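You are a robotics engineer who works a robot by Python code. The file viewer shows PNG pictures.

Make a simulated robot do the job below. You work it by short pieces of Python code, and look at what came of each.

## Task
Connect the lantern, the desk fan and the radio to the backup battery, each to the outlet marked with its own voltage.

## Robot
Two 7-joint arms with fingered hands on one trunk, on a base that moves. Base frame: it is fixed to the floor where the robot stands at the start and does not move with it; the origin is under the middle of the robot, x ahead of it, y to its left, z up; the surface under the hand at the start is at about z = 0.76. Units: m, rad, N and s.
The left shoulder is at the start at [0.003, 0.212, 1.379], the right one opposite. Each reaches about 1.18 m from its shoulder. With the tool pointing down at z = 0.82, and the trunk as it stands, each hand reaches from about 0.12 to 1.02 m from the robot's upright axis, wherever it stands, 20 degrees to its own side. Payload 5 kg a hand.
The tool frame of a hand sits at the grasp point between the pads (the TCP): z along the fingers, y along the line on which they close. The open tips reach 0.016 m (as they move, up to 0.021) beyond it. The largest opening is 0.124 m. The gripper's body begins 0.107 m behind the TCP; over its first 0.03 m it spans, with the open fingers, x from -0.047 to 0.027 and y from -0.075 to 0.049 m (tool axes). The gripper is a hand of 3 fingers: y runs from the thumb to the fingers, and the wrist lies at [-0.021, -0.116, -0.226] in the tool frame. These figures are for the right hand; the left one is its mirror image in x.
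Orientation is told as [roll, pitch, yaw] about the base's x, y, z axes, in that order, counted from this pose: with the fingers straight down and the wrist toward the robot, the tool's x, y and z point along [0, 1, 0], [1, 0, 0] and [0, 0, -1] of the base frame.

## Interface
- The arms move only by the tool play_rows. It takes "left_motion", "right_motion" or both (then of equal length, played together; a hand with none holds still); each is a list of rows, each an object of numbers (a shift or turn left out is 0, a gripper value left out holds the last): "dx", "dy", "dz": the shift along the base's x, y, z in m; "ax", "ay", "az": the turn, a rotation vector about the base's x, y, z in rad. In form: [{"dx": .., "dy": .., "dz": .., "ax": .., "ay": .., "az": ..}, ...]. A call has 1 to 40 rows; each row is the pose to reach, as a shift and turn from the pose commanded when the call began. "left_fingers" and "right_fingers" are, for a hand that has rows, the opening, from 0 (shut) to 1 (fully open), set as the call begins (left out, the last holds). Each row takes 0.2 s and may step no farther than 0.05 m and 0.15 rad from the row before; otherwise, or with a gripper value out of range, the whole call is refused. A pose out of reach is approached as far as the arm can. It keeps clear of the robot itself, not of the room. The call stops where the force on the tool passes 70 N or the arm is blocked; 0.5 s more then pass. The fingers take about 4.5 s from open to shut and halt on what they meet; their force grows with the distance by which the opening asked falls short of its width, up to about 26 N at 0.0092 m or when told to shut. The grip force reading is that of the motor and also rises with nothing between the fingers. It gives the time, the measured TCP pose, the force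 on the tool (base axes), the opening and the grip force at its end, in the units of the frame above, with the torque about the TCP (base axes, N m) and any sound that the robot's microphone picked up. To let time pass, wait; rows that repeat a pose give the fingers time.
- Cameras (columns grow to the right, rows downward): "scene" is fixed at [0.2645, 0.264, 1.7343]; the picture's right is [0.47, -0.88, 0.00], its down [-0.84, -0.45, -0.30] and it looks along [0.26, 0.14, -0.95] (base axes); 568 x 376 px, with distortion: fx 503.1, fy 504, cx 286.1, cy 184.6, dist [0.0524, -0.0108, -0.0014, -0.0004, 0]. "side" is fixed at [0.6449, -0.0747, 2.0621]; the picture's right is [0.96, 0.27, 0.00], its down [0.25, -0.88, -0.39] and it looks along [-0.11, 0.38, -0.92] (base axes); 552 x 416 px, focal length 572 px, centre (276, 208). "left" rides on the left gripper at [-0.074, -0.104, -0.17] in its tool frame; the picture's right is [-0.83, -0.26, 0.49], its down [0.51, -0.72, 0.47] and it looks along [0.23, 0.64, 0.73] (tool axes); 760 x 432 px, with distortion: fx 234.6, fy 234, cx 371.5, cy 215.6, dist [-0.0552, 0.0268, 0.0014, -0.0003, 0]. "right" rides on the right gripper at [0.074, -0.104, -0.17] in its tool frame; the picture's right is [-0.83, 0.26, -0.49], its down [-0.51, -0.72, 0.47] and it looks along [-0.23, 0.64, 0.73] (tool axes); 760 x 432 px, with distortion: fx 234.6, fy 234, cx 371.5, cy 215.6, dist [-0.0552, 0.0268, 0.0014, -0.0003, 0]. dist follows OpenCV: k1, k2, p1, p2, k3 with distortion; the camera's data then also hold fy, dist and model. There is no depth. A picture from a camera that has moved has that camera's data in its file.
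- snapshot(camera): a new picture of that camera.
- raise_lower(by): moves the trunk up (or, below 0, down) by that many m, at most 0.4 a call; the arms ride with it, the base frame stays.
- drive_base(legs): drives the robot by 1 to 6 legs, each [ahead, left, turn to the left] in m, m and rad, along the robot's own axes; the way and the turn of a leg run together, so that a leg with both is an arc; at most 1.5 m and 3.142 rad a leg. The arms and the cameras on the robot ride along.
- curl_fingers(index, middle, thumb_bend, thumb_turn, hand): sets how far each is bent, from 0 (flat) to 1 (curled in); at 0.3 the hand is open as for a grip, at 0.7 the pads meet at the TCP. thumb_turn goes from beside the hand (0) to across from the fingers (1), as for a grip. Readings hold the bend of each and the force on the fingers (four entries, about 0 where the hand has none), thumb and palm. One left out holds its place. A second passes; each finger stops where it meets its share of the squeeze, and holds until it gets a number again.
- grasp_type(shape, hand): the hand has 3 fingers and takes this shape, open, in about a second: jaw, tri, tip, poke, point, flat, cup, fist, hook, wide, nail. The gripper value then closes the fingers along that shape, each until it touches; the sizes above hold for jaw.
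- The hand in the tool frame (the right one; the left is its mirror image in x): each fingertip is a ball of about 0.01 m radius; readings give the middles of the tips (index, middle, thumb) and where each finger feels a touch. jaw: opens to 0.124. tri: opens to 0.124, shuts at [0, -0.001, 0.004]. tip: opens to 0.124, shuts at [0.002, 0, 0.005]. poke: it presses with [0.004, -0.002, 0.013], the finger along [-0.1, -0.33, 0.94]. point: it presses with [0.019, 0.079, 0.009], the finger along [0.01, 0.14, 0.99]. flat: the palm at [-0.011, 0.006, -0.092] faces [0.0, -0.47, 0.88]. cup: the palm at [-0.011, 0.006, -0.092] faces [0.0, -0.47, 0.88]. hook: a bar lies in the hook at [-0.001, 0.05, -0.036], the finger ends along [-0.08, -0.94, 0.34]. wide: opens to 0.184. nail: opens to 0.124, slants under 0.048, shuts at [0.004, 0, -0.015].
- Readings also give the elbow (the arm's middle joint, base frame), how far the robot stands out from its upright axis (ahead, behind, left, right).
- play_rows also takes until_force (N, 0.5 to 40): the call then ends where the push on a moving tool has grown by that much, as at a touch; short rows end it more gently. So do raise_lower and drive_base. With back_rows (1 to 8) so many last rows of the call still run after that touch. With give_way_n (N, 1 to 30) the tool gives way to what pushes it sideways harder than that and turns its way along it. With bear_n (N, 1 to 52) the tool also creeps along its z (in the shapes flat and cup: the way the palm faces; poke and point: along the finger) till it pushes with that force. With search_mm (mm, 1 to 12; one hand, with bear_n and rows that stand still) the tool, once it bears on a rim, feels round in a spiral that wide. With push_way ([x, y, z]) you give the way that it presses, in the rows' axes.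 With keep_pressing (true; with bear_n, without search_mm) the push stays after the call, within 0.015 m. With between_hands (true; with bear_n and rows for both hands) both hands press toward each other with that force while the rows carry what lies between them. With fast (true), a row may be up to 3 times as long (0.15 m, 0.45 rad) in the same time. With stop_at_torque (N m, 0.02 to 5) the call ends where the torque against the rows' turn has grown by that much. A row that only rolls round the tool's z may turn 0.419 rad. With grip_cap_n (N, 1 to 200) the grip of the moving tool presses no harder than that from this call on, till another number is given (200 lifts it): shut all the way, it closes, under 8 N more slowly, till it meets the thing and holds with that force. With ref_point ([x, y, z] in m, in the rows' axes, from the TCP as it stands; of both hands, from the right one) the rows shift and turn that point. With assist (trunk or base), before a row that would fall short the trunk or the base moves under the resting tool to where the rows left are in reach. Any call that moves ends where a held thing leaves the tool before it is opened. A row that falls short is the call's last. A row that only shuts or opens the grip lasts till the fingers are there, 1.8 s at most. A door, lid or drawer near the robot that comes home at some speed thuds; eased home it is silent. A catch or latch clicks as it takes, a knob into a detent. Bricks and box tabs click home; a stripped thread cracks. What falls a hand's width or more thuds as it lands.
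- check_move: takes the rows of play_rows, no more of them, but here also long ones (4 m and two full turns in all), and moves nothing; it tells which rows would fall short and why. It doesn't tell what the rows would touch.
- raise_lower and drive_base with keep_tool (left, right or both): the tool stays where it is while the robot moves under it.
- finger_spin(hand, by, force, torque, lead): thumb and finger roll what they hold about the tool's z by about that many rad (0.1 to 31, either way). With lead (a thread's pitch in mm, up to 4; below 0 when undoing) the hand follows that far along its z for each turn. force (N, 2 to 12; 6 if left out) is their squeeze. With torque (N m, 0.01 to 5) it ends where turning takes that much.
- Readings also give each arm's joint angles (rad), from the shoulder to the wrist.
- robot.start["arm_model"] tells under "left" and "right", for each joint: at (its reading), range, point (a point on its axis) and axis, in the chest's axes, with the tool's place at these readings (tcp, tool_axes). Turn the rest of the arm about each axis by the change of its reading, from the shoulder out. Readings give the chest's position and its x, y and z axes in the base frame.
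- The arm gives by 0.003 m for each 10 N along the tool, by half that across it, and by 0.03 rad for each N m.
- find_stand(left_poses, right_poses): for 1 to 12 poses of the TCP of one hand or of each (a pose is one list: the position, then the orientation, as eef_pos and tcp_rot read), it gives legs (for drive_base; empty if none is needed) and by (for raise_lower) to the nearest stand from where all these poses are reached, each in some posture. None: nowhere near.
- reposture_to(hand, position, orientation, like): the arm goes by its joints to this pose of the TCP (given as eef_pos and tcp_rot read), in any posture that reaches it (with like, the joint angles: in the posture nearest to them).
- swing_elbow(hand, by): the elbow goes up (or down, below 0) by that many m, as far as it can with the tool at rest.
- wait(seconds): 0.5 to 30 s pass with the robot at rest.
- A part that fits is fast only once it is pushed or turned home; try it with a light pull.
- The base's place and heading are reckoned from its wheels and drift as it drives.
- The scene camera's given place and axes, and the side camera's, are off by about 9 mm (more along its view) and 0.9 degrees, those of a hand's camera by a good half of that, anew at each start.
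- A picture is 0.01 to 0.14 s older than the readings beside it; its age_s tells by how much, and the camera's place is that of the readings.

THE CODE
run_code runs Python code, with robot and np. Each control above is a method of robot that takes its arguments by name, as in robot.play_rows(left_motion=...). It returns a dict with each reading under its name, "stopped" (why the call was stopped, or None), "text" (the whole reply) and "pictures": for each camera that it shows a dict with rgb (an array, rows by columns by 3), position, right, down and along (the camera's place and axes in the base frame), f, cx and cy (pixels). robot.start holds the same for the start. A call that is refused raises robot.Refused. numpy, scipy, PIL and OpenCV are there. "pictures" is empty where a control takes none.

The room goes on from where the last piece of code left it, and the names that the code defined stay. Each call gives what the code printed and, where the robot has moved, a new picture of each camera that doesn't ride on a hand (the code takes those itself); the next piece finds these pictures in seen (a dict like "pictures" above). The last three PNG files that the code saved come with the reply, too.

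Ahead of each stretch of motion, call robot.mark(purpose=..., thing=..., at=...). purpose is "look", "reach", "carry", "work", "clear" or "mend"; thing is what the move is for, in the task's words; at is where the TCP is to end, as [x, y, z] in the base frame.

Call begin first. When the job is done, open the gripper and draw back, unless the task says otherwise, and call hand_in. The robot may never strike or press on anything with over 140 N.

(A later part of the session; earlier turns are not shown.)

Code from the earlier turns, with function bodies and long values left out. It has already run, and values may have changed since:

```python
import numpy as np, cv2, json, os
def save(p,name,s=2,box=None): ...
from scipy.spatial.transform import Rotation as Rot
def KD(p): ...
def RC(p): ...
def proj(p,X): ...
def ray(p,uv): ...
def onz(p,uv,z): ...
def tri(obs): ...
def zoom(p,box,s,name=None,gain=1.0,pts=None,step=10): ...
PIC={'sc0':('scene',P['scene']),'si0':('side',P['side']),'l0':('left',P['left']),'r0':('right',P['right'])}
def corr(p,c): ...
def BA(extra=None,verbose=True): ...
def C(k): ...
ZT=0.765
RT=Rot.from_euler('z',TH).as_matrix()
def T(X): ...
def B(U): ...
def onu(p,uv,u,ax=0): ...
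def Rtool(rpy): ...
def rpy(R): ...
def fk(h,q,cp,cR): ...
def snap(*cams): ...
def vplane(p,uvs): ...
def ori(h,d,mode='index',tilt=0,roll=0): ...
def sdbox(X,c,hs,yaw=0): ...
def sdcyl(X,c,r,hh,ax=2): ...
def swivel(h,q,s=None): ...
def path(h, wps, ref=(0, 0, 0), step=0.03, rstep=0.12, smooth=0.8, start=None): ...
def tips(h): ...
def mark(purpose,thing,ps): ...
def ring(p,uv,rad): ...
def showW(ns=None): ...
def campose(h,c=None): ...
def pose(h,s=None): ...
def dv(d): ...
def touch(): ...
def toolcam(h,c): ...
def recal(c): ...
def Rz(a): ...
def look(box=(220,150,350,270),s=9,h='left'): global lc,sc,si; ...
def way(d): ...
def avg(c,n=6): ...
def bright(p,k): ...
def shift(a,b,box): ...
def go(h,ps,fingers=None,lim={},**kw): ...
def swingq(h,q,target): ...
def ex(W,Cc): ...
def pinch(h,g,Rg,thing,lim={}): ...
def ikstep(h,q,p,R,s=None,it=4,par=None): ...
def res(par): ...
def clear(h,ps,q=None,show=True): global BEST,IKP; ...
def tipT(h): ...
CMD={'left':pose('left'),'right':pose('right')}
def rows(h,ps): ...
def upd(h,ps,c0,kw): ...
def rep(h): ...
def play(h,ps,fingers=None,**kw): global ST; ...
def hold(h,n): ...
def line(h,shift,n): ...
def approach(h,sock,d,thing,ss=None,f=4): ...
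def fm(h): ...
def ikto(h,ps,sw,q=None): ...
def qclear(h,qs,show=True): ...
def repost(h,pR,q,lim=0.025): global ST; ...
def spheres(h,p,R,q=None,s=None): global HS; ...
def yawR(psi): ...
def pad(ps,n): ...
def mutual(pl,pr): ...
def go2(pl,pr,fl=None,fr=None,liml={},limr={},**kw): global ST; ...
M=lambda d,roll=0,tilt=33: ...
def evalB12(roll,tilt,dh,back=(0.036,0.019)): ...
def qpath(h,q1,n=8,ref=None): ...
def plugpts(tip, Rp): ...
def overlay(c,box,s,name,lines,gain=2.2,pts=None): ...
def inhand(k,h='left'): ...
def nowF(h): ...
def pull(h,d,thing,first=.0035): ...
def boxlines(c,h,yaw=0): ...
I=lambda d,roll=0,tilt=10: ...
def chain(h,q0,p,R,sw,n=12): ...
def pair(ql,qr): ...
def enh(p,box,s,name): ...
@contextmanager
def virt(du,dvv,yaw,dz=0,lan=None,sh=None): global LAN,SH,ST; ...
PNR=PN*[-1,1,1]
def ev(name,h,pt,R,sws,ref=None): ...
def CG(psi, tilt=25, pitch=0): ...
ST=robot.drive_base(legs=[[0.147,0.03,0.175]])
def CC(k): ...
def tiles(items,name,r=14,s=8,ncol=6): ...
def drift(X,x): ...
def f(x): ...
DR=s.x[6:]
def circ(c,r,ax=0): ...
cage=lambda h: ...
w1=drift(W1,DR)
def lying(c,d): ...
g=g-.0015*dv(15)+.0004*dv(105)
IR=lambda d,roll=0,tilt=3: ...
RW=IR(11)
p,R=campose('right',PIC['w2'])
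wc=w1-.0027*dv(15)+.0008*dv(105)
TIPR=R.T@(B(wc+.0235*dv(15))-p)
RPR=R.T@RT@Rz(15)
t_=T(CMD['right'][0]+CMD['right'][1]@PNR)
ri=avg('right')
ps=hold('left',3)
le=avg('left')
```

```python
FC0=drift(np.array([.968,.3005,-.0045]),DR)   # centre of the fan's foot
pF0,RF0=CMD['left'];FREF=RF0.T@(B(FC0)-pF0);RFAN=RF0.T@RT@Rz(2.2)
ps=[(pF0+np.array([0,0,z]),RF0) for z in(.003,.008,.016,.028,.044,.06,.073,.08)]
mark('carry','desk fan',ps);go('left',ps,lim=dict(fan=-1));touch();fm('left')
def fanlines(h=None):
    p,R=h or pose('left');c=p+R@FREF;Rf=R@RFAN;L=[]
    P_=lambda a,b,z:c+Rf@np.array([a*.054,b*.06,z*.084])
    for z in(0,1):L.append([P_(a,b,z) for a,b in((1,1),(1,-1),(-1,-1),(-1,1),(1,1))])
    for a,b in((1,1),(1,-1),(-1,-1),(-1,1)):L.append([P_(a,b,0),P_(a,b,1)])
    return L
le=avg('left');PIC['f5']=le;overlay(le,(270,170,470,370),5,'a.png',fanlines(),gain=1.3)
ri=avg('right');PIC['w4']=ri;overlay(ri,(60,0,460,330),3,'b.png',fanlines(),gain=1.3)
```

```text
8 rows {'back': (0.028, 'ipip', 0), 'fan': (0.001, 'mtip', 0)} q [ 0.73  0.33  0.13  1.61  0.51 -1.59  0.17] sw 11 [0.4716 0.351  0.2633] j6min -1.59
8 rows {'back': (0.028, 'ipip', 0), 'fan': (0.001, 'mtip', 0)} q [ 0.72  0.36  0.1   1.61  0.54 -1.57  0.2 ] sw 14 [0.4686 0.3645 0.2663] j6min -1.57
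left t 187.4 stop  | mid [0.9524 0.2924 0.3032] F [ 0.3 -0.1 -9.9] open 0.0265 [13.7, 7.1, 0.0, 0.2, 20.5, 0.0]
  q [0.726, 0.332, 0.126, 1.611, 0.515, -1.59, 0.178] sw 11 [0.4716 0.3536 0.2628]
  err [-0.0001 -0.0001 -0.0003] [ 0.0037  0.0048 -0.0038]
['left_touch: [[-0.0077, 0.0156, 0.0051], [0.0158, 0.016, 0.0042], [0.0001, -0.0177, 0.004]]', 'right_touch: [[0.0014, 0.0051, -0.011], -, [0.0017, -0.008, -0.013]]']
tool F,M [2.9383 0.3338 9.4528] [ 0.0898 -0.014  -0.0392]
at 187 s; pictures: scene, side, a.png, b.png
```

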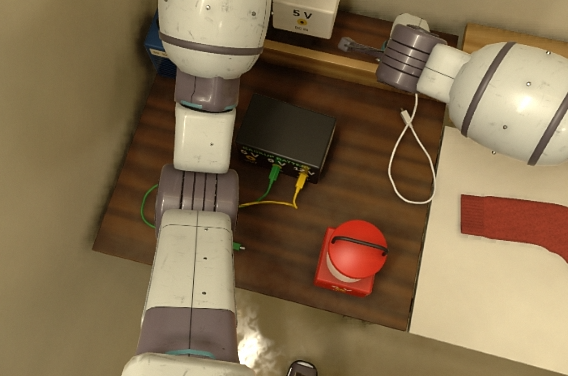

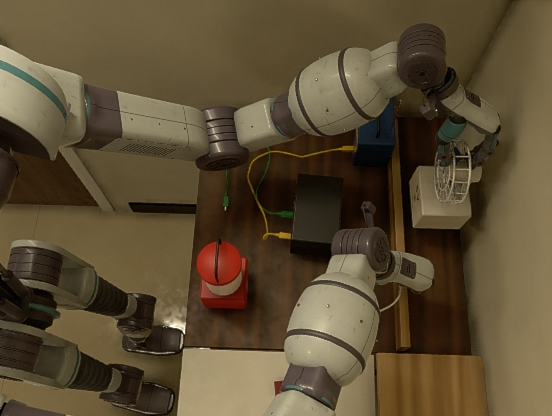

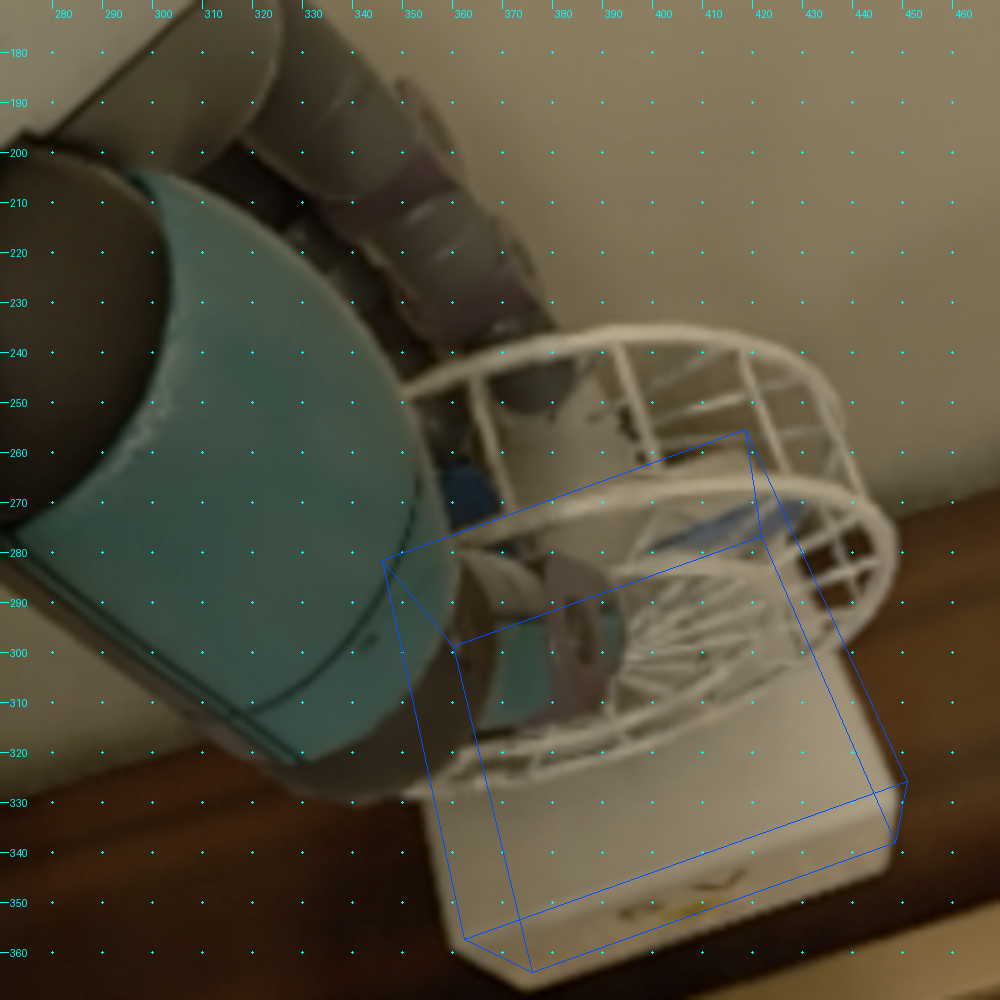

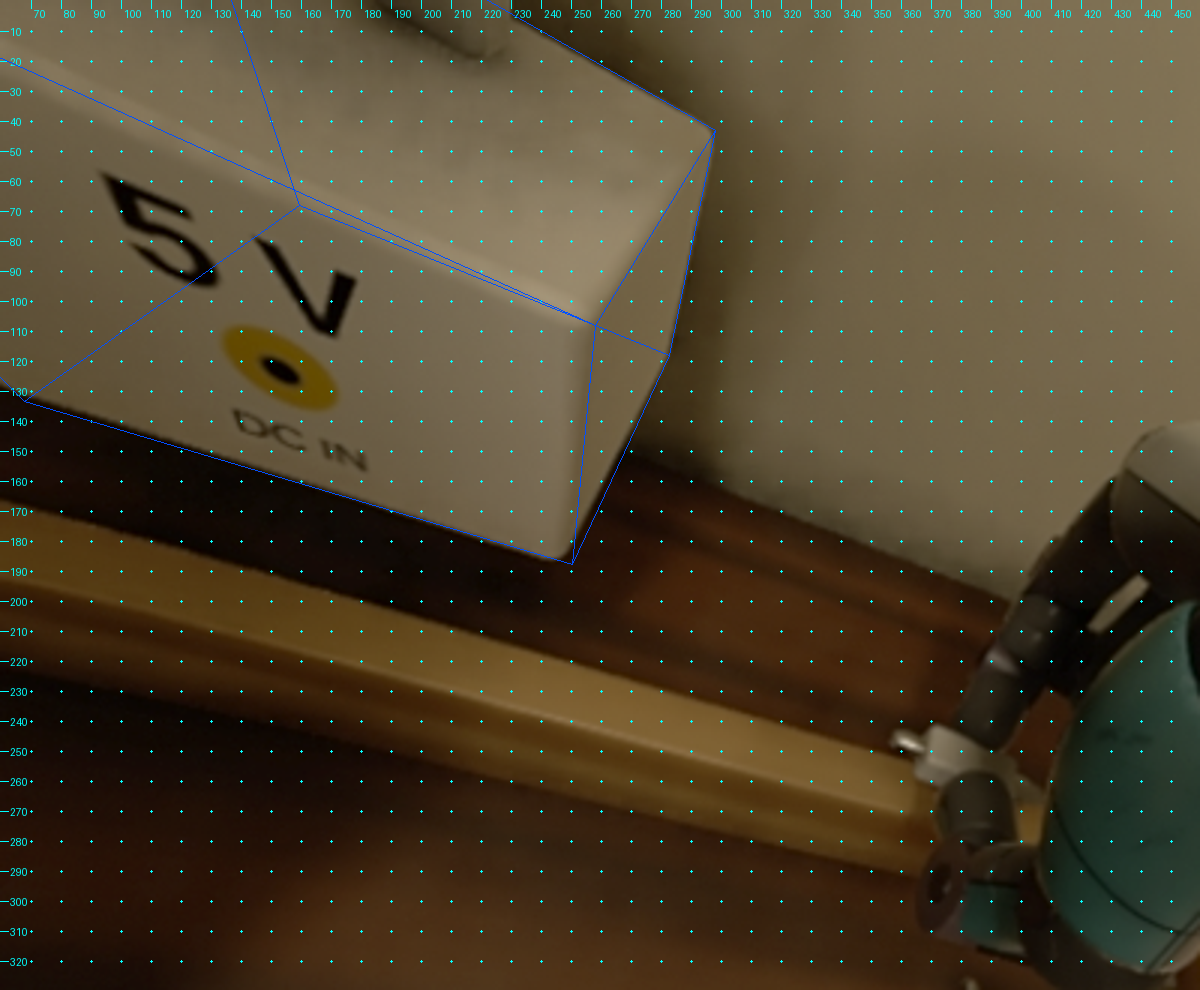

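```python
FREF=FREF+RF0.T@RT@np.array([-.003,0,0])
RFa=lambda a:Rot.from_euler('z',np.radians(a)).as_matrix()@RF0
FC1=np.array([.966,.305,-.0045])
ps=path('left',[(FC0+[-.018,0,.082],RFa(15)),(FC0+[-.022,.002,.083],RFa(45)),(FC1+[-.014,0,.08],RFa(76)),(FC1+[-.002,0,.076],RFa(87.8)),(FC1+[0,0,.045],RFa(87.8)),(FC1+[0,0,.012],RFa(87.8))],ref=FREF,start=CMD['left'],step=.014,rstep=.09,smooth=.7)
clear('left',ps)
for p_ in ps:
    X=np.array([T(x) for x in fanlines(p_)[0]]);print('%.3f %.3f z%.3f'%(X[:,0].min(),X[:,0].max(),X[:,2].min()),end=' | ')
print(robot.check_move(left_motion=rows('left',ps))['text'])
```

```text
23 rows {'back': (0.031, 'ipip', 0), 'lan': (-0.02, 'elbow', 22), 'fan': (-0.012, 'mtip', 22), 'other': (-0.034, 'fore0.3', 22)} q [ 0.74  0.03  0.    1.5  -0.66 -1.8   1.47] sw 1 [0.4813 0.2073 0.2451] j6min -1.88
23 rows {'back': (0.031, 'ipip', 0), 'fan': (-0.012, 'mtip', 22), 'other': (0.01, 'fore0.3', 22)} q [ 0.78  0.28 -0.29  1.5  -0.32 -1.92  1.72] sw 23 [0.4924 0.3125 0.2675] j6min -2.00
0.904 1.021 z0.076 | 0.894 1.021 z0.077 | 0.885 1.020 z0.077 | 0.879 1.021 z0.078 | 0.875 1.023 z0.078 | 0.871 1.025 z0.078 | 0.869 1.026 z0.078 | 0.867 1.027 z0.078 | 0.866 1.027 z0.078 | 0.866 1.027 z0.078 | 0.868 1.028 z0.078 | 0.870 1.027 z0.077 | 0.873 1.027 z0.077 | 0.876 1.025 z0.076 | 0.880 1.023 z0.076 | 0.887 1.023 z0.075 | 0.895 1.024 z0.072 | 0.902 1.024 z0.067 | 0.905 1.025 z0.055 | 0.906 1.026 z0.042 | 0.906 1.026 z0.028 | 0.906 1.026 z0.014 | 0.906 1.026 z0.007 | every row is in reach
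left fingertips at the last pose, as now bent (base frame): [[0.868, 0.543, 1.002], [0.846, 0.539, 0.994], [0.871, 0.495, 1.001]]
at 187 s; pictures: scene, side
```

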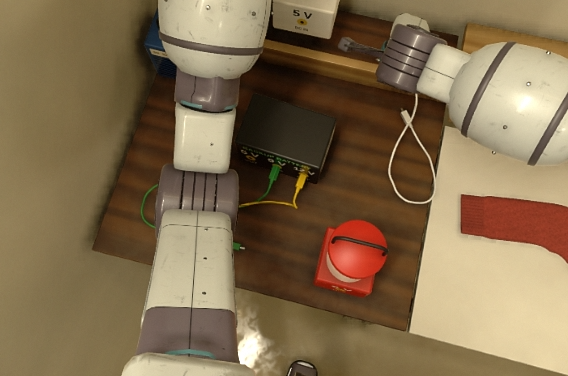

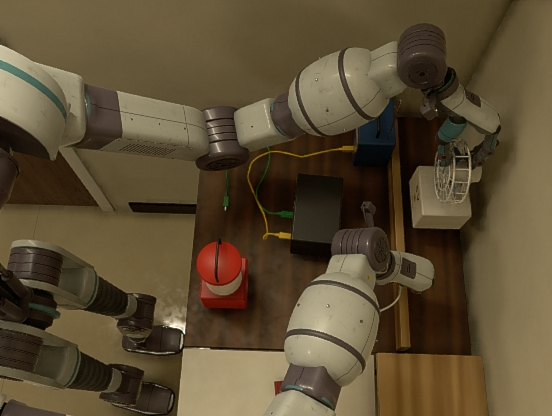

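```python
qr_now=np.array(ST['right_joint angles']);ql_now=np.array(ST['left_joint angles'])
Rins=IR(86);qr_ins=chain('right',qr_now,B([.966,.232,.041])-Rins@PNR,Rins,75);qr_up=chain('right',qr_now,B([.95,.16,.10])-Rins@PNR,Rins,80);print(qr_ins.round(2))
for sw in(20,35,50,65,80):
    q=swingq('left',ql_now,sw);b=qclear('left',[q],False);print('now',sw,q.round(2),b['wall'],swivel('left',q)[1])
for i in(9,14,16,22):
  for sw in(20,35,50,65,80):
    q=ikto('left',ps[:i+1],sw);b=qclear('left',[q],False)
    print(i,sw,q.round(2),b['wall'][:2],b['lan'][:2],pair(q,qr_now),pair(q,qr_up),pair(q,qr_ins))
```

```text
[ 1.2  -0.24 -1.58  0.64  0.57 -0.9   1.25]
now 20 [ 0.72  0.43  0.03  1.61  0.61 -1.53  0.27] (0.126, 'fore0.2', 0) [0.463  0.3949 0.2742]
now 35 [ 0.73  0.62 -0.18  1.61  0.77 -1.4   0.42] (0.058, 'elbow', 0) [0.4505 0.4673 0.3115]
now 50 [ 0.8   0.79 -0.41  1.61  0.91 -1.26  0.56] (-0.001, 'elbow', 0) [0.4437 0.5255 0.3638]
now 65 [ 0.95  0.94 -0.71  1.61  1.04 -1.1   0.67] (-0.045, 'elbow', 0) [0.4426 0.5697 0.4299]
now 80 [ 1.21  1.05 -1.12  1.61  1.16 -0.92  0.78] (-0.071, 'elbow', 0) [0.4472 0.5962 0.5054]
9 20 [ 0.68  0.33 -0.1   1.79 -0.03 -1.73  1.06] (0.176, 'elbow') (0.123, 'elbow') (0.096, 'fore0.3', 'cam') (0.052, 'ttip', 'cam') (0.031, 'ttip', 'wrist')
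9 35 [ 0.72  0.53 -0.29  1.79  0.16 -1.72  1.27] (0.097, 'elbow') (0.205, 'elbow') (0.115, 'tip', 'cam') (0.052, 'ttip', 'cam') (0.031, 'ttip', 'wrist')
9 50 [ 0.82  0.71 -0.52  1.79  0.34 -1.66  1.48] (0.031, 'elbow') (0.254, 'fore0.2') (0.115, 'tip', 'cam') (0.052, 'ttip', 'cam') (0.031, 'ttip', 'wrist')
9 65 [ 0.99  0.87 -0.81  1.79  0.5  -1.58  1.67] (-0.017, 'elbow') (0.299, 'fore0.3') (0.115, 'tip', 'cam') (0.052, 'ttip', 'cam') (0.031, 'ttip', 'wrist')
9 80 [ 1.26  0.97 -1.21  1.79  0.65 -1.46  1.85] (-0.045, 'elbow') (0.334, 'fore0.3') (0.115, 'tip', 'cam') (0.052, 'ttip', 'cam') (0.031, 'ttip', 'wrist')
14 20 [ 0.76  0.28 -0.19  1.69 -0.28 -1.91  1.41] (0.207, 'elbow') (0.092, 'elbow') (0.049, 'fore0.3', 'wrist') (0.068, 'fore0.5', 'wrist') (0.045, 'ttip', 'wrist')
14 35 [ 0.82  0.46 -0.4   1.69 -0.04 -1.94  1.63] (0.131, 'elbow') (0.174, 'elbow') (0.085, 'fore0.5', 'wrist') (0.072, 'tip', 'cam') (0.045, 'ttip', 'wrist')
14 50 [ 0.92  0.62 -0.64  1.69  0.2  -1.93  1.84] (0.071, 'elbow') (0.234, 'upper') (0.114, 'fore0.5', 'wrist') (0.072, 'tip', 'cam') (0.045, 'ttip', 'wrist')
14 65 [ 1.09  0.76 -0.93  1.69  0.43 -1.86  2.04] (0.026, 'elbow') (0.283, 'upper') (0.119, 'wrist', 'wrist') (0.072, 'tip', 'cam') (0.045, 'ttip', 'wrist')
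14 80 [ 1.34  0.84 -1.29  1.69  0.65 -1.76  2.22] (0.001, 'elbow') (0.325, 'fore0.3') (0.119, 'wrist', 'wrist') (0.072, 'tip', 'cam') (0.045, 'ttip', 'wrist')
16 20 [ 0.8   0.25 -0.22  1.6  -0.36 -1.97  1.55] (0.222, 'elbow') (0.081, 'elbow') (0.03, 'fore0.3', 'wrist') (0.046, 'fore0.5', 'wrist') (0.039, 'fore0.3', 'fore0.5')
16 35 [ 0.87  0.43 -0.43  1.6  -0.09 -2.02  1.76] (0.151, 'elbow') (0.159, 'elbow') (0.066, 'fore0.3', 'wrist') (0.069, 'fore0.5', 'wrist') (0.057, 'ttip', 'wrist')
16 50 [ 0.97  0.58 -0.68  1.6   0.17 -2.01  1.97] (0.093, 'elbow') (0.224, 'upper') (0.097, 'fore0.5', 'wrist') (0.084, 'ring', 'wrist') (0.057, 'ttip', 'wrist')
16 65 [ 1.14  0.7  -0.97  1.6   0.44 -1.95  2.18] (0.049, 'elbow') (0.273, 'upper') (0.119, 'wrist', 'wrist') (0.084, 'ring', 'wrist') (0.057, 'ttip', 'wrist')
16 80 [ 1.37  0.78 -1.31  1.6   0.67 -1.85  2.35] (0.025, 'elbow') (0.318, 'upper') (0.119, 'wrist', 'wrist') (0.084, 'ring', 'wrist') (0.057, 'ttip', 'wrist')
22 20 [ 0.77  0.24 -0.24  1.5  -0.38 -1.91  1.67] (0.23, 'elbow') (0.07, 'elbow') (0.006, 'fore0.5', 'wrist') (0.011, 'fore0.5', 'wrist') (0.014, 'fore0.3', 'fore0.5')
22 35 [ 0.83  0.4  -0.46  1.5  -0.12 -1.96  1.87] (0.161, 'elbow') (0.144, 'elbow') (0.03, 'fore0.3', 'cam') (0.028, 'fore0.8', 'wrist') (0.041, 'tmcp', 'wrist')
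22 50 [ 0.93  0.54 -0.71  1.5   0.14 -1.95  2.07] (0.108, 'elbow') (0.21, 'upper') (0.057, 'fore0.5', 'cam') (0.031, 'wrist', 'wrist') (0.041, 'tmcp', 'wrist')
22 65 [ 1.09  0.66 -1.    1.5   0.4  -1.9   2.26] (0.067, 'elbow') (0.254, 'upper') (0.076, 'wrist', 'wrist') (0.031, 'wrist', 'wrist') (0.041, 'tmcp', 'wrist')
22 80 [ 1.29  0.73 -1.31  1.5   0.62 -1.82  2.42] (0.046, 'elbow') (0.294, 'upper') (0.076, 'wrist', 'wrist') (0.031, 'wrist', 'wrist') (0.041, 'tmcp', 'wrist')
at 187 s; pictures: none, as the robot has not moved
```

```python
clear('left',ps,swingq('left',ql_now,35));print()
q9=clear('left',ps[:10]);clear('left',ps[10:],swingq('left',q9,44))
```

```text
23 rows {'wall': (0.058, 'elbow', 0), 'back': (0.031, 'ipip', 0), 'fan': (-0.012, 'mtip', 22), 'other': (0.012, 'fore0.3', 22)} q [ 0.78  0.29 -0.31  1.5  -0.3  -1.93  1.73] sw 24 [0.4932 0.3177 0.2697] j6min -2.01
23 rows {'wall': (0.058, 'elbow', 0), 'back': (0.031, 'ipip', 0), 'fan': (-0.012, 'mtip', 22), 'other': (0.02, 'fore0.3', 22)} q [ 0.8   0.35 -0.38  1.5  -0.21 -1.95  1.8 ] sw 30 [0.4972 0.3411 0.2813] j6min -2.02

10 rows {'back': (0.031, 'ipip', 0), 'lan': (0.052, 'elbow', 9), 'fan': (0.043, 'mtip', 0), 'other': (0.066, 'fore0.3', 9)} q [ 0.67  0.17  0.05  1.79 -0.18 -1.71  0.88] sw 7 [0.4577 0.2778 0.2313] j6min -1.71
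10 rows {'back': (0.031, 'ipip', 0), 'fan': (0.043, 'mtip', 0)} q [ 0.68  0.35 -0.11  1.79 -0.01 -1.73  1.07] sw 21 [0.4551 0.3551 0.2499] j6min -1.73
13 rows {'wall': (0.066, 'elbow', 0), 'back': (0.043, 'cam', 12), 'fan': (-0.012, 'mtip', 12), 'other': (0.032, 'fore0.3', 12)} q [ 0.84  0.42 -0.49  1.5  -0.09 -1.96  1.89] sw 37 [0.5033 0.3705 0.3002] j6min -2.04
13 rows {'wall': (0.067, 'elbow', 0), 'back': (0.043, 'cam', 12), 'fan': (-0.012, 'mtip', 12), 'other': (0.03, 'fore0.3', 12)} q [ 0.83  0.41 -0.47  1.5  -0.11 -1.96  1.88] sw 36 [0.5024 0.3662 0.2971] j6min -2.04
at 187 s; pictures: none, as the robot has not moved
```

```python
pa=path('left',[(FC0+[-.018,0,.080],RFa(15)),(FC0+[-.022,.002,.079],RFa(48))],ref=FREF,start=CMD['left'],step=.014,rstep=.09,smooth=.7)
mark('carry','desk fan',ps);go('left',pa,lim=dict(fan=-1))
def swingto(h,sw,lim=.045):
    global ST
    q0=np.array(ST[h+'_joint angles']);q=swingq(h,q0,sw);b=qclear(h,[q0+t*(q-q0) for t in(.25,.5,.75,1)])
    assert b['wall'][0]>lim
    by=swivel(h,q)[1][2]-swivel(h,q0)[1][2];print('by',by);ST=robot.swing_elbow(hand=h,by=float(by));rep(h);print('  err',(pose(h)[0]-CMD[h][0])@RT)
swingto('left',45)
pb=path('left',[(FC1+[-.012,0,.077],RFa(74)),(FC1+[-.001,0,.072],RFa(82)),(FC1+[0,0,.045],RFa(85)),(FC1+[0,0,.010],RFa(86))],ref=FREF,start=CMD['left'],step=.014,rstep=.085,smooth=.6)
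clear('left',pb)
for p_ in pb:
    X=np.array([T(x) for x in fanlines(p_)[0]]);print('%.3f %.3f z%.3f'%(X[:,0].min(),X[:,0].max(),X[:,2].min()),end=' | ')
print(robot.check_move(left_motion=rows('left',pb))['text'])
le=avg('left');PIC['f6']=le;overlay(le,(270,170,500,400),4,'a.png',fanlines(),gain=1.3)
ri=avg('right');PIC['w5']=ri;overlay(ri,(60,0,460,330),3,'b.png',fanlines(),gain=1.3)
```

```text
11 rows {'back': (0.031, 'ipip', 0), 'lan': (0.052, 'elbow', 10), 'fan': (0.042, 'mtip', 0), 'other': (0.066, 'fore0.3', 10)} q [ 0.67  0.17  0.05  1.79 -0.18 -1.71  0.88] sw 7 [0.4554 0.2769 0.2294] j6min -1.71
11 rows {'back': (0.031, 'ipip', 0), 'fan': (0.042, 'mtip', 0)} q [ 0.67  0.35 -0.11  1.79 -0.02 -1.73  1.07] sw 20 [0.4529 0.3543 0.2479] j6min -1.73
left t 190.1 stop  | mid [0.9412 0.2865 0.3027] F [ 0.6  0.4 -9.5] open 0.0265 [13.7, 7.1, 0.0, 0.0, 20.5, 0.0]
  q [0.668, 0.209, 0.014, 1.794, -0.145, -1.717, 0.916] sw 10 [0.4564 0.2935 0.2318]
  err [-0.0004 -0.0005  0.0002] [ 0.0018  0.0057 -0.0028]
{'wall': (0.052, 'elbow', 3), 'back': (0.048, 'itip', 1), 'fan': (0.044, 'mtip', 3)} [ 0.77  0.65 -0.44  1.79  0.28 -1.68  1.41] sw 45 [0.4586 0.4726 0.3226]
by 0.0908315654337769
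left t 191.8 stop  | mid [0.9411 0.2847 0.3005] F [  0.3  -0.5 -10. ] open 0.0264 [13.7, 6.8, 0.0, 0.0, 20.7, 0.0]
  q [0.768, 0.646, -0.429, 1.792, 0.276, -1.684, 1.398] sw 44 [0.4582 0.4703 0.3205]
  err [-0.0005 -0.0023 -0.0019]
13 rows {'wall': (0.058, 'elbow', 0), 'back': (0.047, 'cam', 12), 'fan': (-0.013, 'mtip', 12), 'other': (0.036, 'fore0.3', 12)} q [ 0.83  0.43 -0.49  1.52 -0.07 -1.94  1.88] sw 37 [0.5005 0.3759 0.2985] j6min -1.99
13 rows {'wall': (0.059, 'elbow', 0), 'back': (0.047, 'cam', 12), 'fan': (-0.013, 'mtip', 12), 'other': (0.033, 'fore0.3', 12)} q [ 0.82  0.42 -0.47  1.52 -0.1  -1.94  1.86] sw 36 [0.4993 0.3707 0.2948] j6min -1.99
0.866 1.027 z0.074 | 0.868 1.028 z0.074 | 0.871 1.028 z0.074 | 0.874 1.028 z0.073 | 0.878 1.027 z0.073 | 0.883 1.026 z0.072 | 0.891 1.028 z0.070 | 0.899 1.029 z0.064 | 0.902 1.029 z0.052 | 0.903 1.029 z0.039 | 0.904 1.028 z0.025 | 0.904 1.028 z0.012 | 0.904 1.028 z0.005 | every row is in reach
left fingertips at the last pose, as now bent (base frame): [[0.868, 0.543, 1.0], [0.846, 0.539, 0.992], [0.87, 0.494, 0.999]]
at 192 s; pictures: scene, side, a.png, b.png
```

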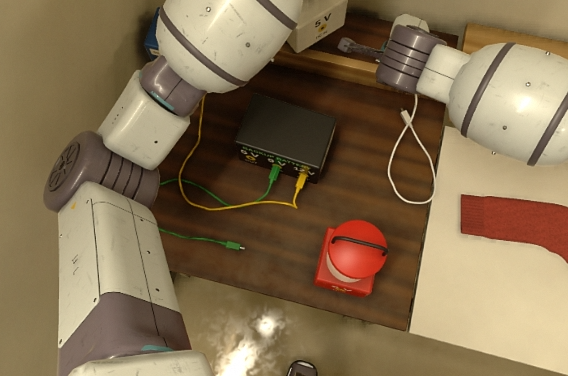

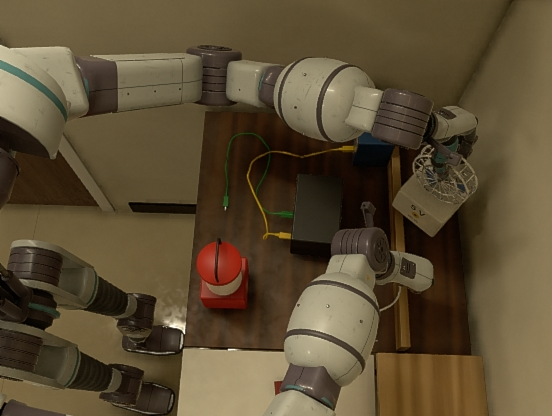

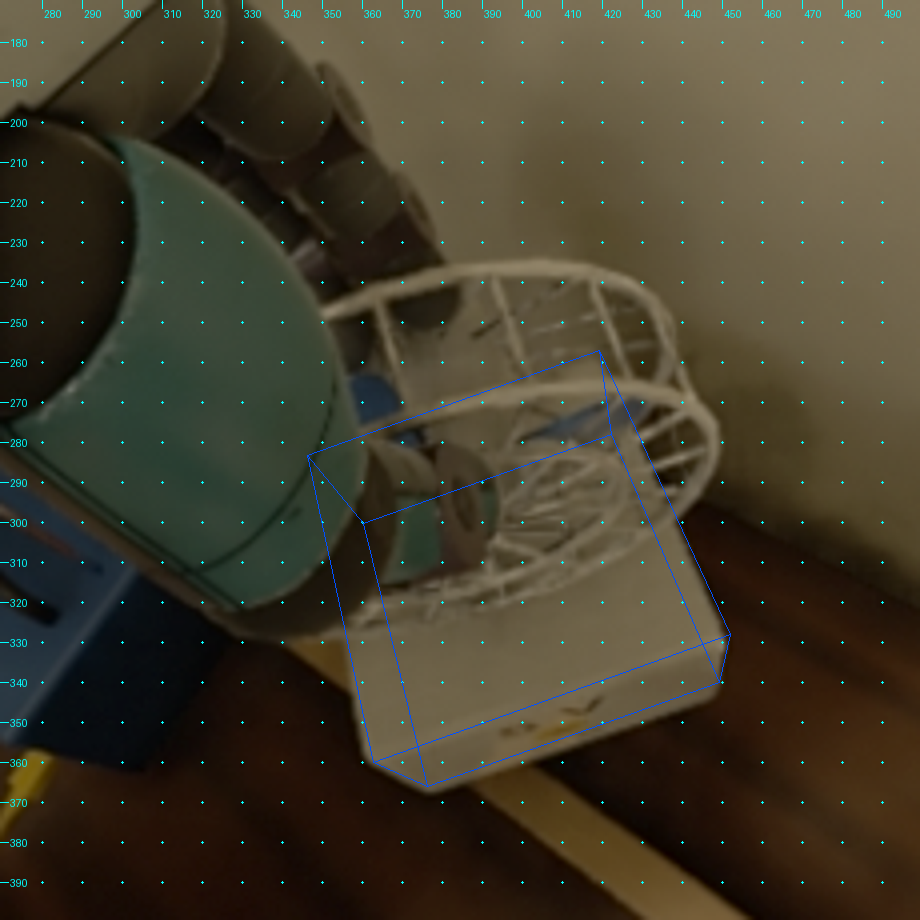

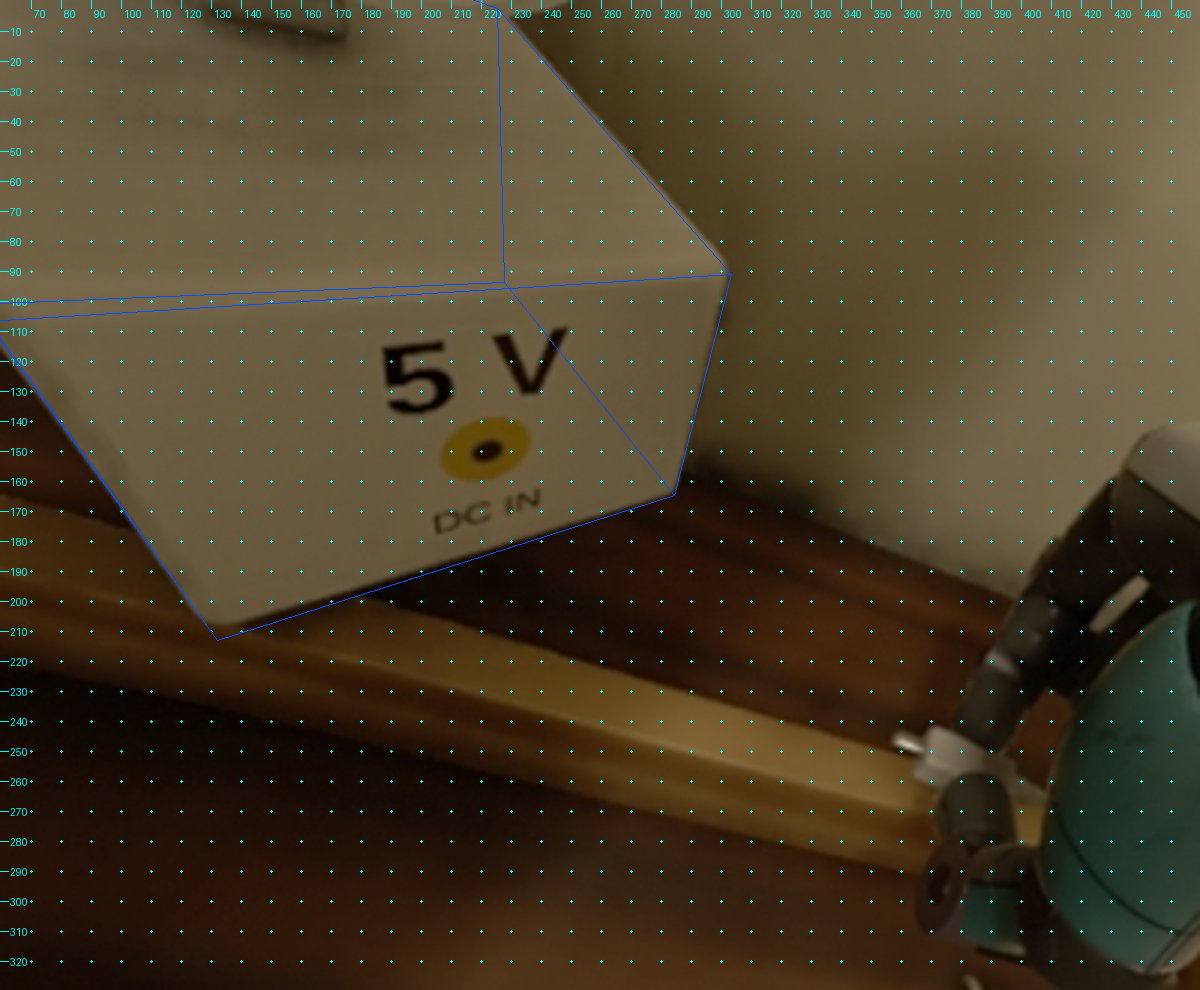

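```python
mark('carry','desk fan',pb);go('left',pb,lim=dict(fan=-1));fm('left')
ps=line('left',[0,0,-.018],6);play('left',ps,until_force=7);touch()
print(T(pose('left')[0]+pose('left')[1]@FREF))
le=avg('left');PIC['f7']=le;overlay(le,(270,170,560,432),4,'a.png',fanlines(),gain=1.3)
ri=avg('right');PIC['w6']=ri;overlay(ri,(100,40,460,330),3,'b.png',fanlines(),gain=1.3)
```

```text
13 rows {'wall': (0.058, 'elbow', 0), 'back': (0.047, 'cam', 12), 'fan': (-0.013, 'mtip', 12), 'other': (0.036, 'fore0.3', 12)} q [ 0.83  0.43 -0.49  1.52 -0.07 -1.94  1.88] sw 37 [0.5005 0.3759 0.2985] j6min -1.99
13 rows {'wall': (0.059, 'elbow', 0), 'back': (0.047, 'cam', 12), 'fan': (-0.013, 'mtip', 12), 'other': (0.033, 'fore0.3', 12)} q [ 0.82  0.42 -0.47  1.52 -0.1  -1.94  1.86] sw 36 [0.4993 0.3707 0.2948] j6min -1.99
left t 194.8 stop  | mid [0.9696 0.2918 0.2329] F [  1.1  -0.6 -10.2] open 0.0264 [13.7, 7.0, 0.0, 0.0, 20.5, 0.0]
  q [0.834, 0.433, -0.499, 1.517, -0.072, -1.943, 1.876] sw 37 [0.5017 0.3756 0.2998]
  err [-0.0009 -0.0003 -0.0006] [ 0.0019  0.0049 -0.0028]
tool F,M [ 2.037  -0.5589 10.0553] [ 0.1113 -0.036  -0.046 ]
left t 196.6 stop stopped in row 6 (left hand): the force on the tool changed by as much as w | mid [0.9699 0.2917 0.2241] F [ 0.3 -2.1 -5.2] open 0.0265 [14.0, 7.1, 0.1, 0.1, 22.1, 0.0]
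  q [0.822, 0.429, -0.496, 1.508, -0.077, -1.929, 1.881] sw 37 [0.4974 0.3751 0.2965]
  err [-0.0005 -0.0004  0.0086] [ 0.0007  0.005  -0.0049]
['left_touch: [[-0.0077, 0.0157, 0.0054], [0.0161, 0.0155, 0.0043], [-0.0002, -0.0176, 0.0037]]', 'right_touch: [[0.0026, 0.0045, -0.0111], -, [0.0015, -0.0077, -0.0141]]']
[ 0.9644  0.3047 -0.0039]
at 197 s; pictures: scene, side, a.png, b.png
```

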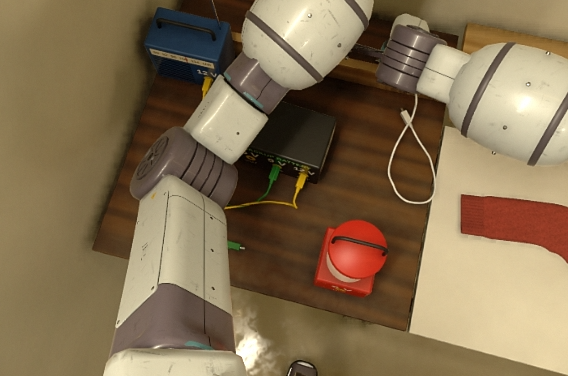

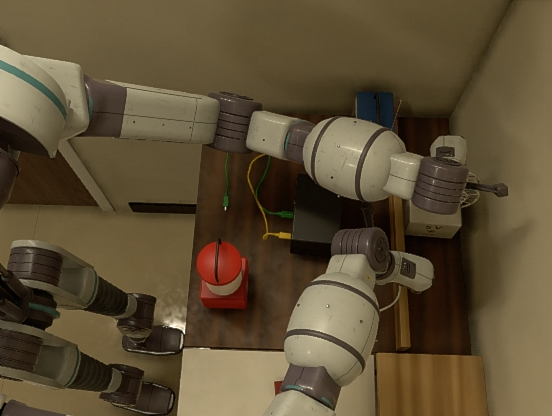

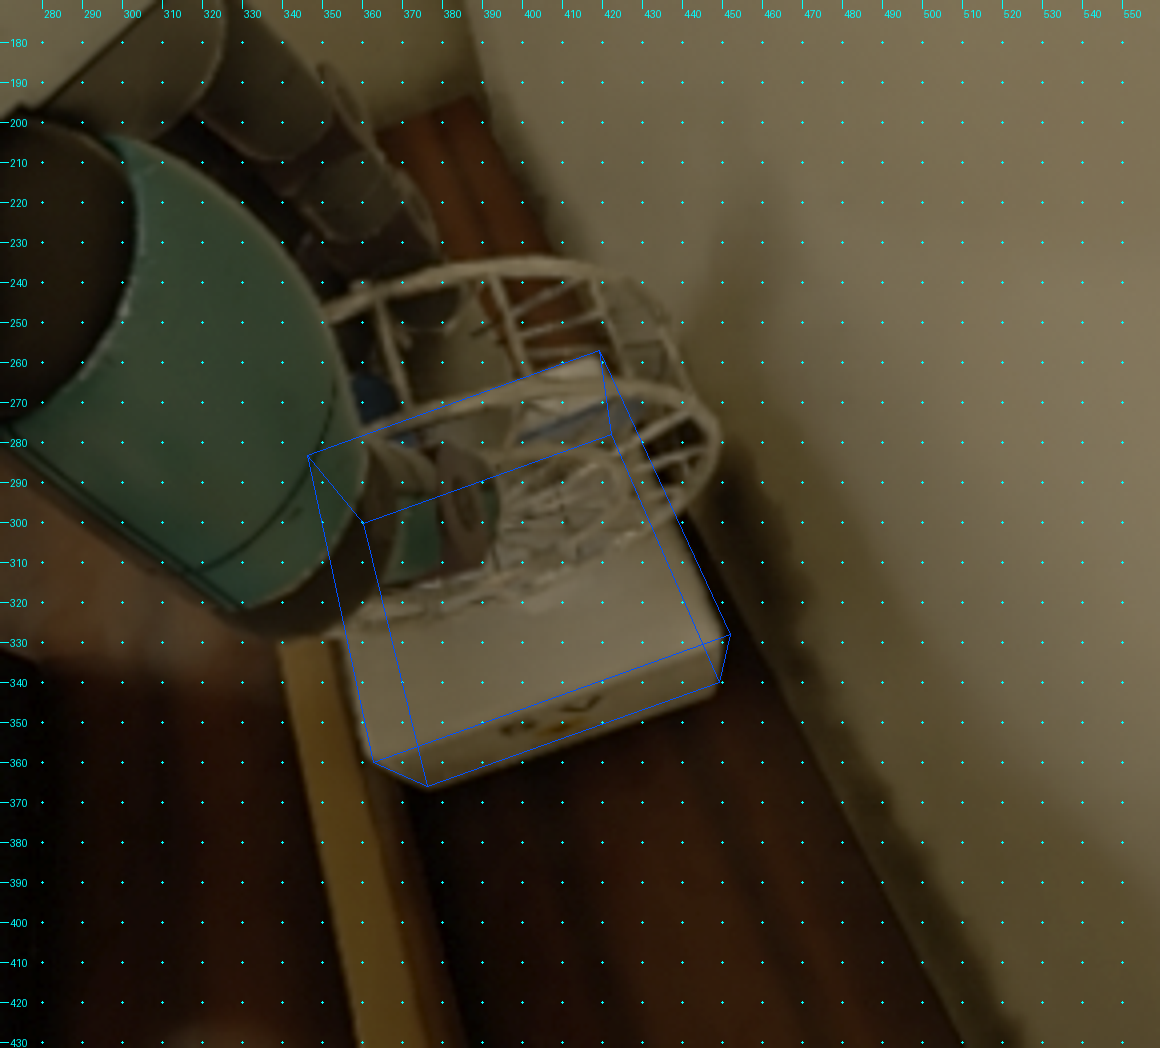

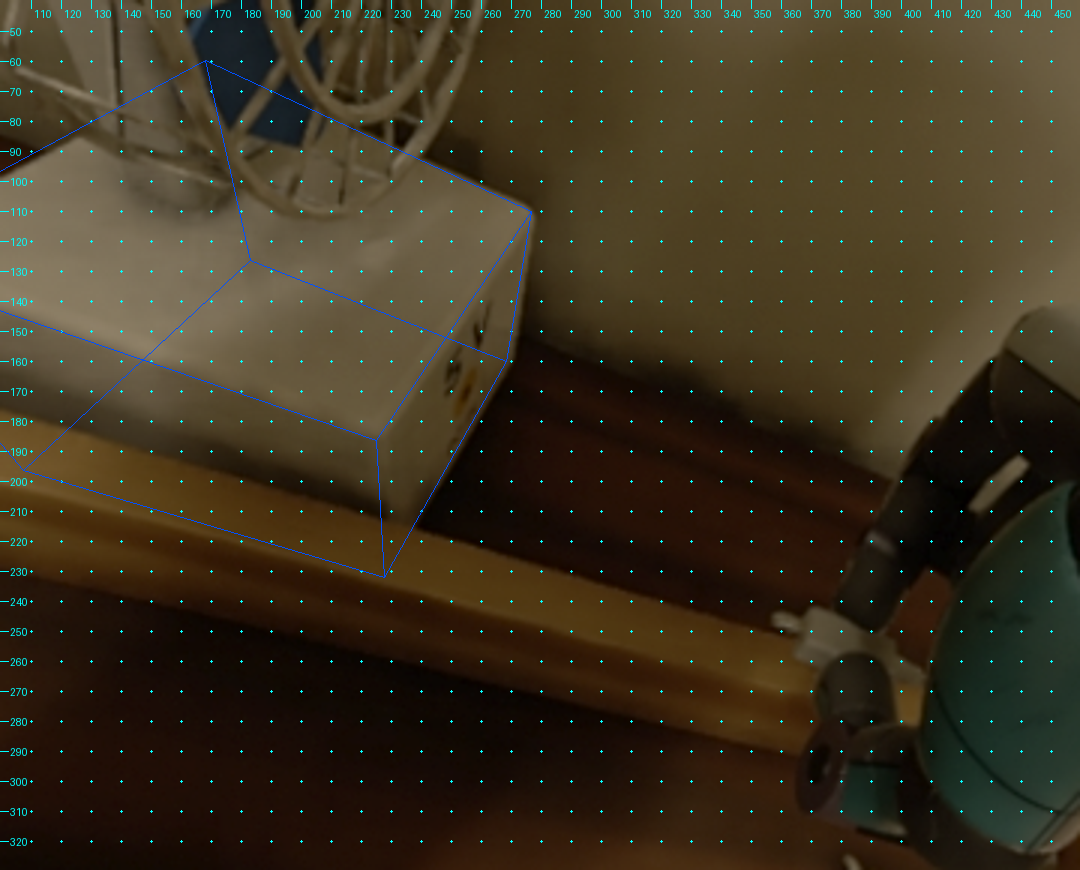

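```python
ps=line('left',[0,-.003,0],2);ps+=[ps[-1]]*2;mark('work','desk fan',ps)
play('left',ps,bear_n=13,push_way=[0,0,-1],keep_pressing=True);touch();fm('left')
def onplane(c,uv,x0,n):
    o,d=ray(c,uv);return o+d*((x0-o)@n)/(d@n)
for kr,kl,uvs in(('w4','f5',[(152.8,123.3),(160,158.5),(200,172)]),('w5','f6',[(222,149.8),(220,184),(250,174.5)])):
    p,R=campose('left',PIC[kl]);c=p+R@FREF;Rf=R@RFAN
    for uv in uvs:print(kr,uv,(onplane(CC(kr),uv,c-.054*Rf[:,0],Rf[:,0])-c)@Rf)
le=avg('left');PIC['f8']=le;ri=avg('right');PIC['w7']=ri;sa5=avg('side')
zoom(le,(355,315,460,375),12,'a.png',gain=2)
zoom(ri,(215,100,295,225),9,'b.png',gain=2)
```

```text
left t 197.6 stop  | mid [0.9687 0.2878 0.2229] F [ 1.1 -3.3  3.9] open 0.0267 [13.8, 7.2, 0.0, 0.0, 24.3, 0.0]
  q [0.82, 0.422, -0.497, 1.504, -0.084, -1.923, 1.885] sw 37 [0.4952 0.3711 0.2955]
  err [-0.0018 -0.0013 -0.0012] [ 0.0026  0.0004 -0.0038]
['left_touch: [[-0.0081, 0.0153, 0.0051], [0.0157, 0.0161, 0.0046], [0.0003, -0.0196, 0.0025]]', 'right_touch: [[0.0026, 0.0042, -0.0112], -, [0.0018, -0.0086, -0.0136]]']
tool F,M [-2.4068 -3.2177 -3.3292] [ 0.0212 -0.0295  0.0456]
w4 (152.8, 123.3) [-0.054   0.0019  0.0426]
w4 (160, 158.5) [-0.054   0.0053  0.0069]
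w4 (200, 172) [-0.054  -0.0218  0.0051]
w5 (222, 149.8) [-0.054  -0.0005  0.0411]
w5 (220, 184) [-0.054   0.0024  0.0017]
w5 (250, 174.5) [-0.054  -0.0238  0.0016]
at 198 s; pictures: scene, side, a.png, b.png
```

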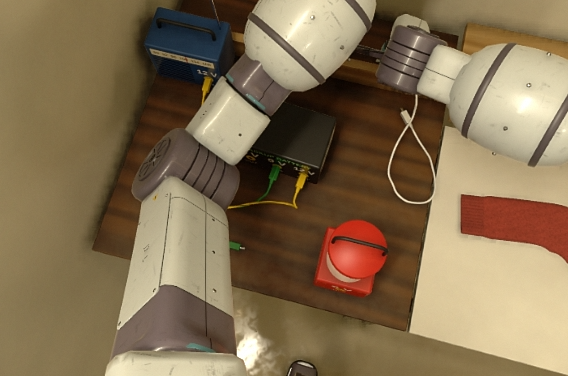

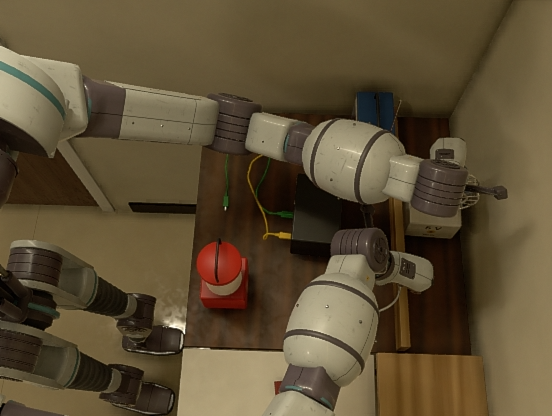

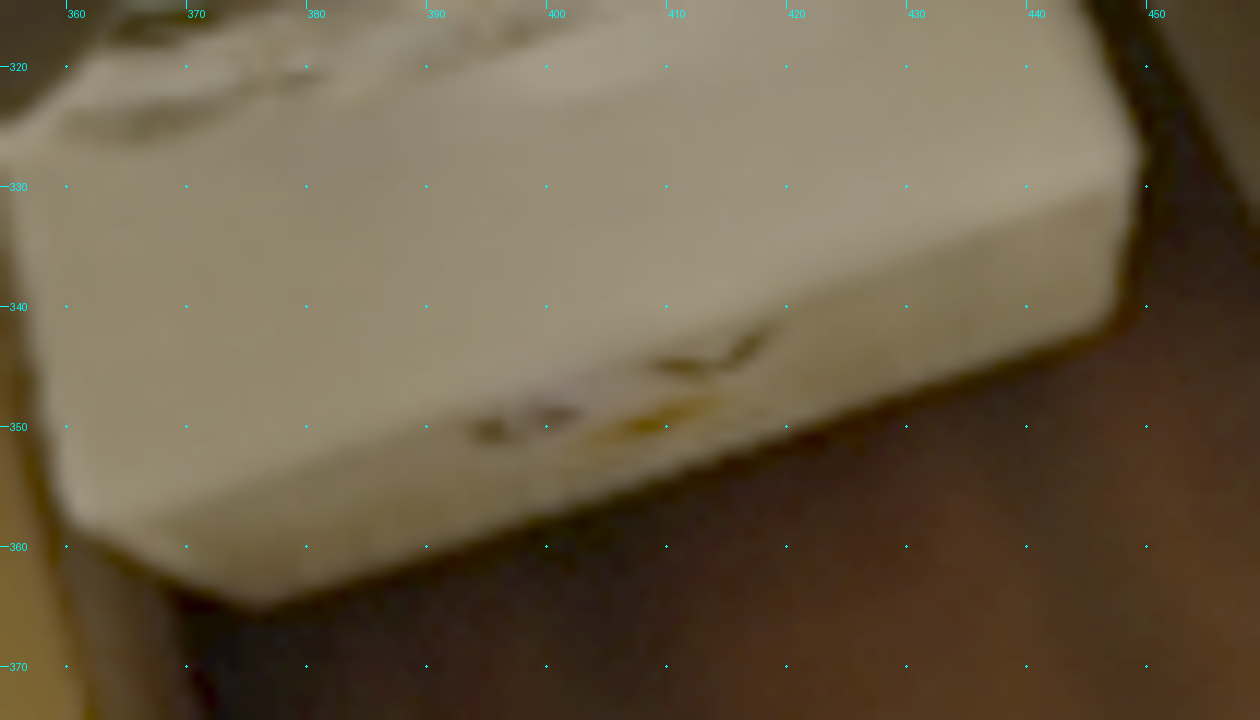

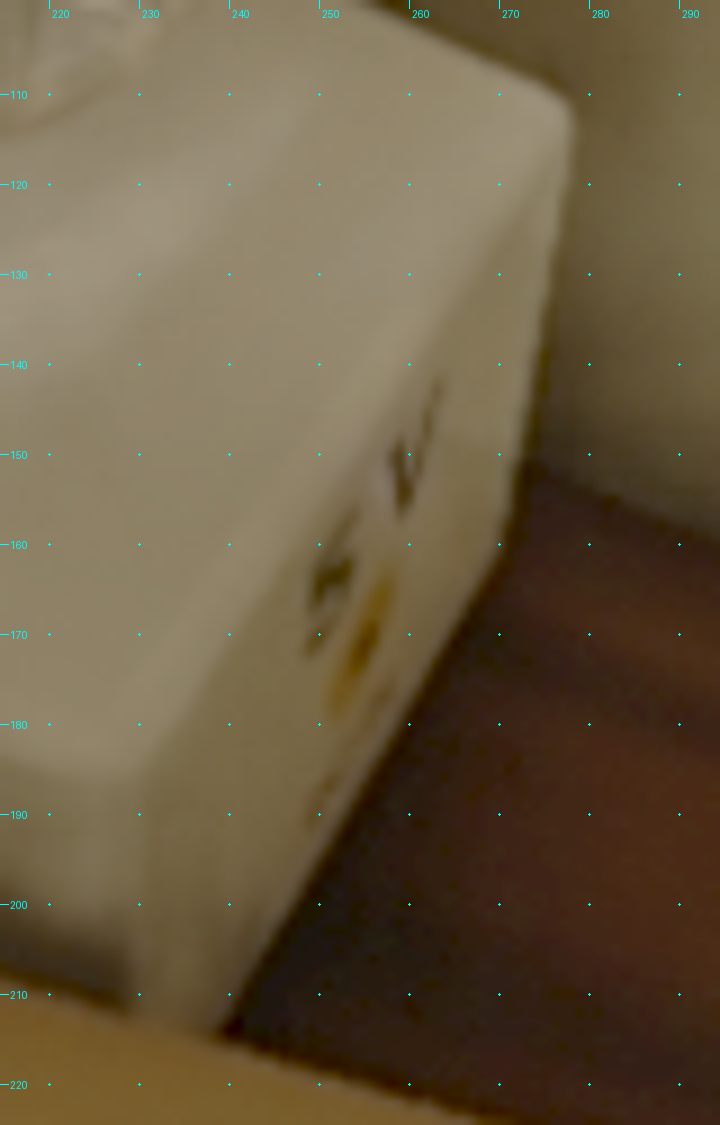

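```python
ps=line('left',[0,-.002,0],2);ps+=[ps[-1]]*2;mark('work','desk fan',ps)
play('left',ps,bear_n=23,push_way=[0,0,-1],keep_pressing=True);touch();fm('left')
le2=avg('left');PIC['f9']=le2;ri2=avg('right');PIC['w8']=ri2
sl=shift(le,le2,(385,335,450,365));sr=shift(ri,ri2,(235,135,275,200));print(sl,sr)
X,res=tri([(le2,np.array([408.5,350])+sl),(ri2,np.array([254.8,171.3])+sr)]);print(T(X),res,T(onz(le2,np.array([408.5,350])+sl,ZT+.0375)),T(onz(ri2,np.array([254.8,171.3])+sr,ZT+.0375)))
a,b=[T(onz(le2,np.array(uv)+sl,ZT-.003)) for uv in((380,364),(445,342))];print('face dir',np.degrees(np.arctan2(*(b-a)[[1,0]]))+90)
a,b=[T(onz(ri2,np.array(uv)+sr,ZT-.003)) for uv in((239,213),(269.5,162))];print('face dir',np.degrees(np.arctan2(*(b-a)[[1,0]]))+90)
tc=toolcam('right',ri2);print(proj(tc,TIPR))
p,R=pose('right');overlay(ri2,(345,230,415,275),14,'a.png',plugpts(p+R@TIPR,R@RPR),gain=2)
```

```text
left t 198.6 stop  | mid [0.9687 0.2876 0.2225] F [ 2.7 -0.4 13.1] open 0.0271 [15.6, 8.7, 0.0, 0.0, 24.7, 0.1]
  q [0.819, 0.421, -0.497, 1.503, -0.087, -1.918, 1.887] sw 37 [0.4959 0.3696 0.2965]
  err [-0.0018  0.0005  0.0007] [ 0.0043 -0.0045 -0.0031]
['left_touch: [[-0.0074, 0.0153, 0.005], [0.0166, 0.0162, 0.0033], [0.0006, -0.0186, 0.0029]]', 'right_touch: [[0.0022, 0.0042, -0.0111], -, [0.0019, -0.0073, -0.0139]]']
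tool F,M [ -6.6625  -0.2023 -11.6   ] [ 0.0034 -0.0066  0.1041]
[-0.5359 -0.0238] [ 0.4051 -0.3512]
[0.9596 0.2471 0.0373] [np.float64(0.00039926570081846765), np.float64(0.00039926570081863776)] [0.9596 0.2474 0.0375] [0.9595 0.2466 0.0375]
face dir 87.24356542789018
face dir 86.59403162627552
[355.3272 244.3589]
at 199 s; pictures: scene, side, a.png
```

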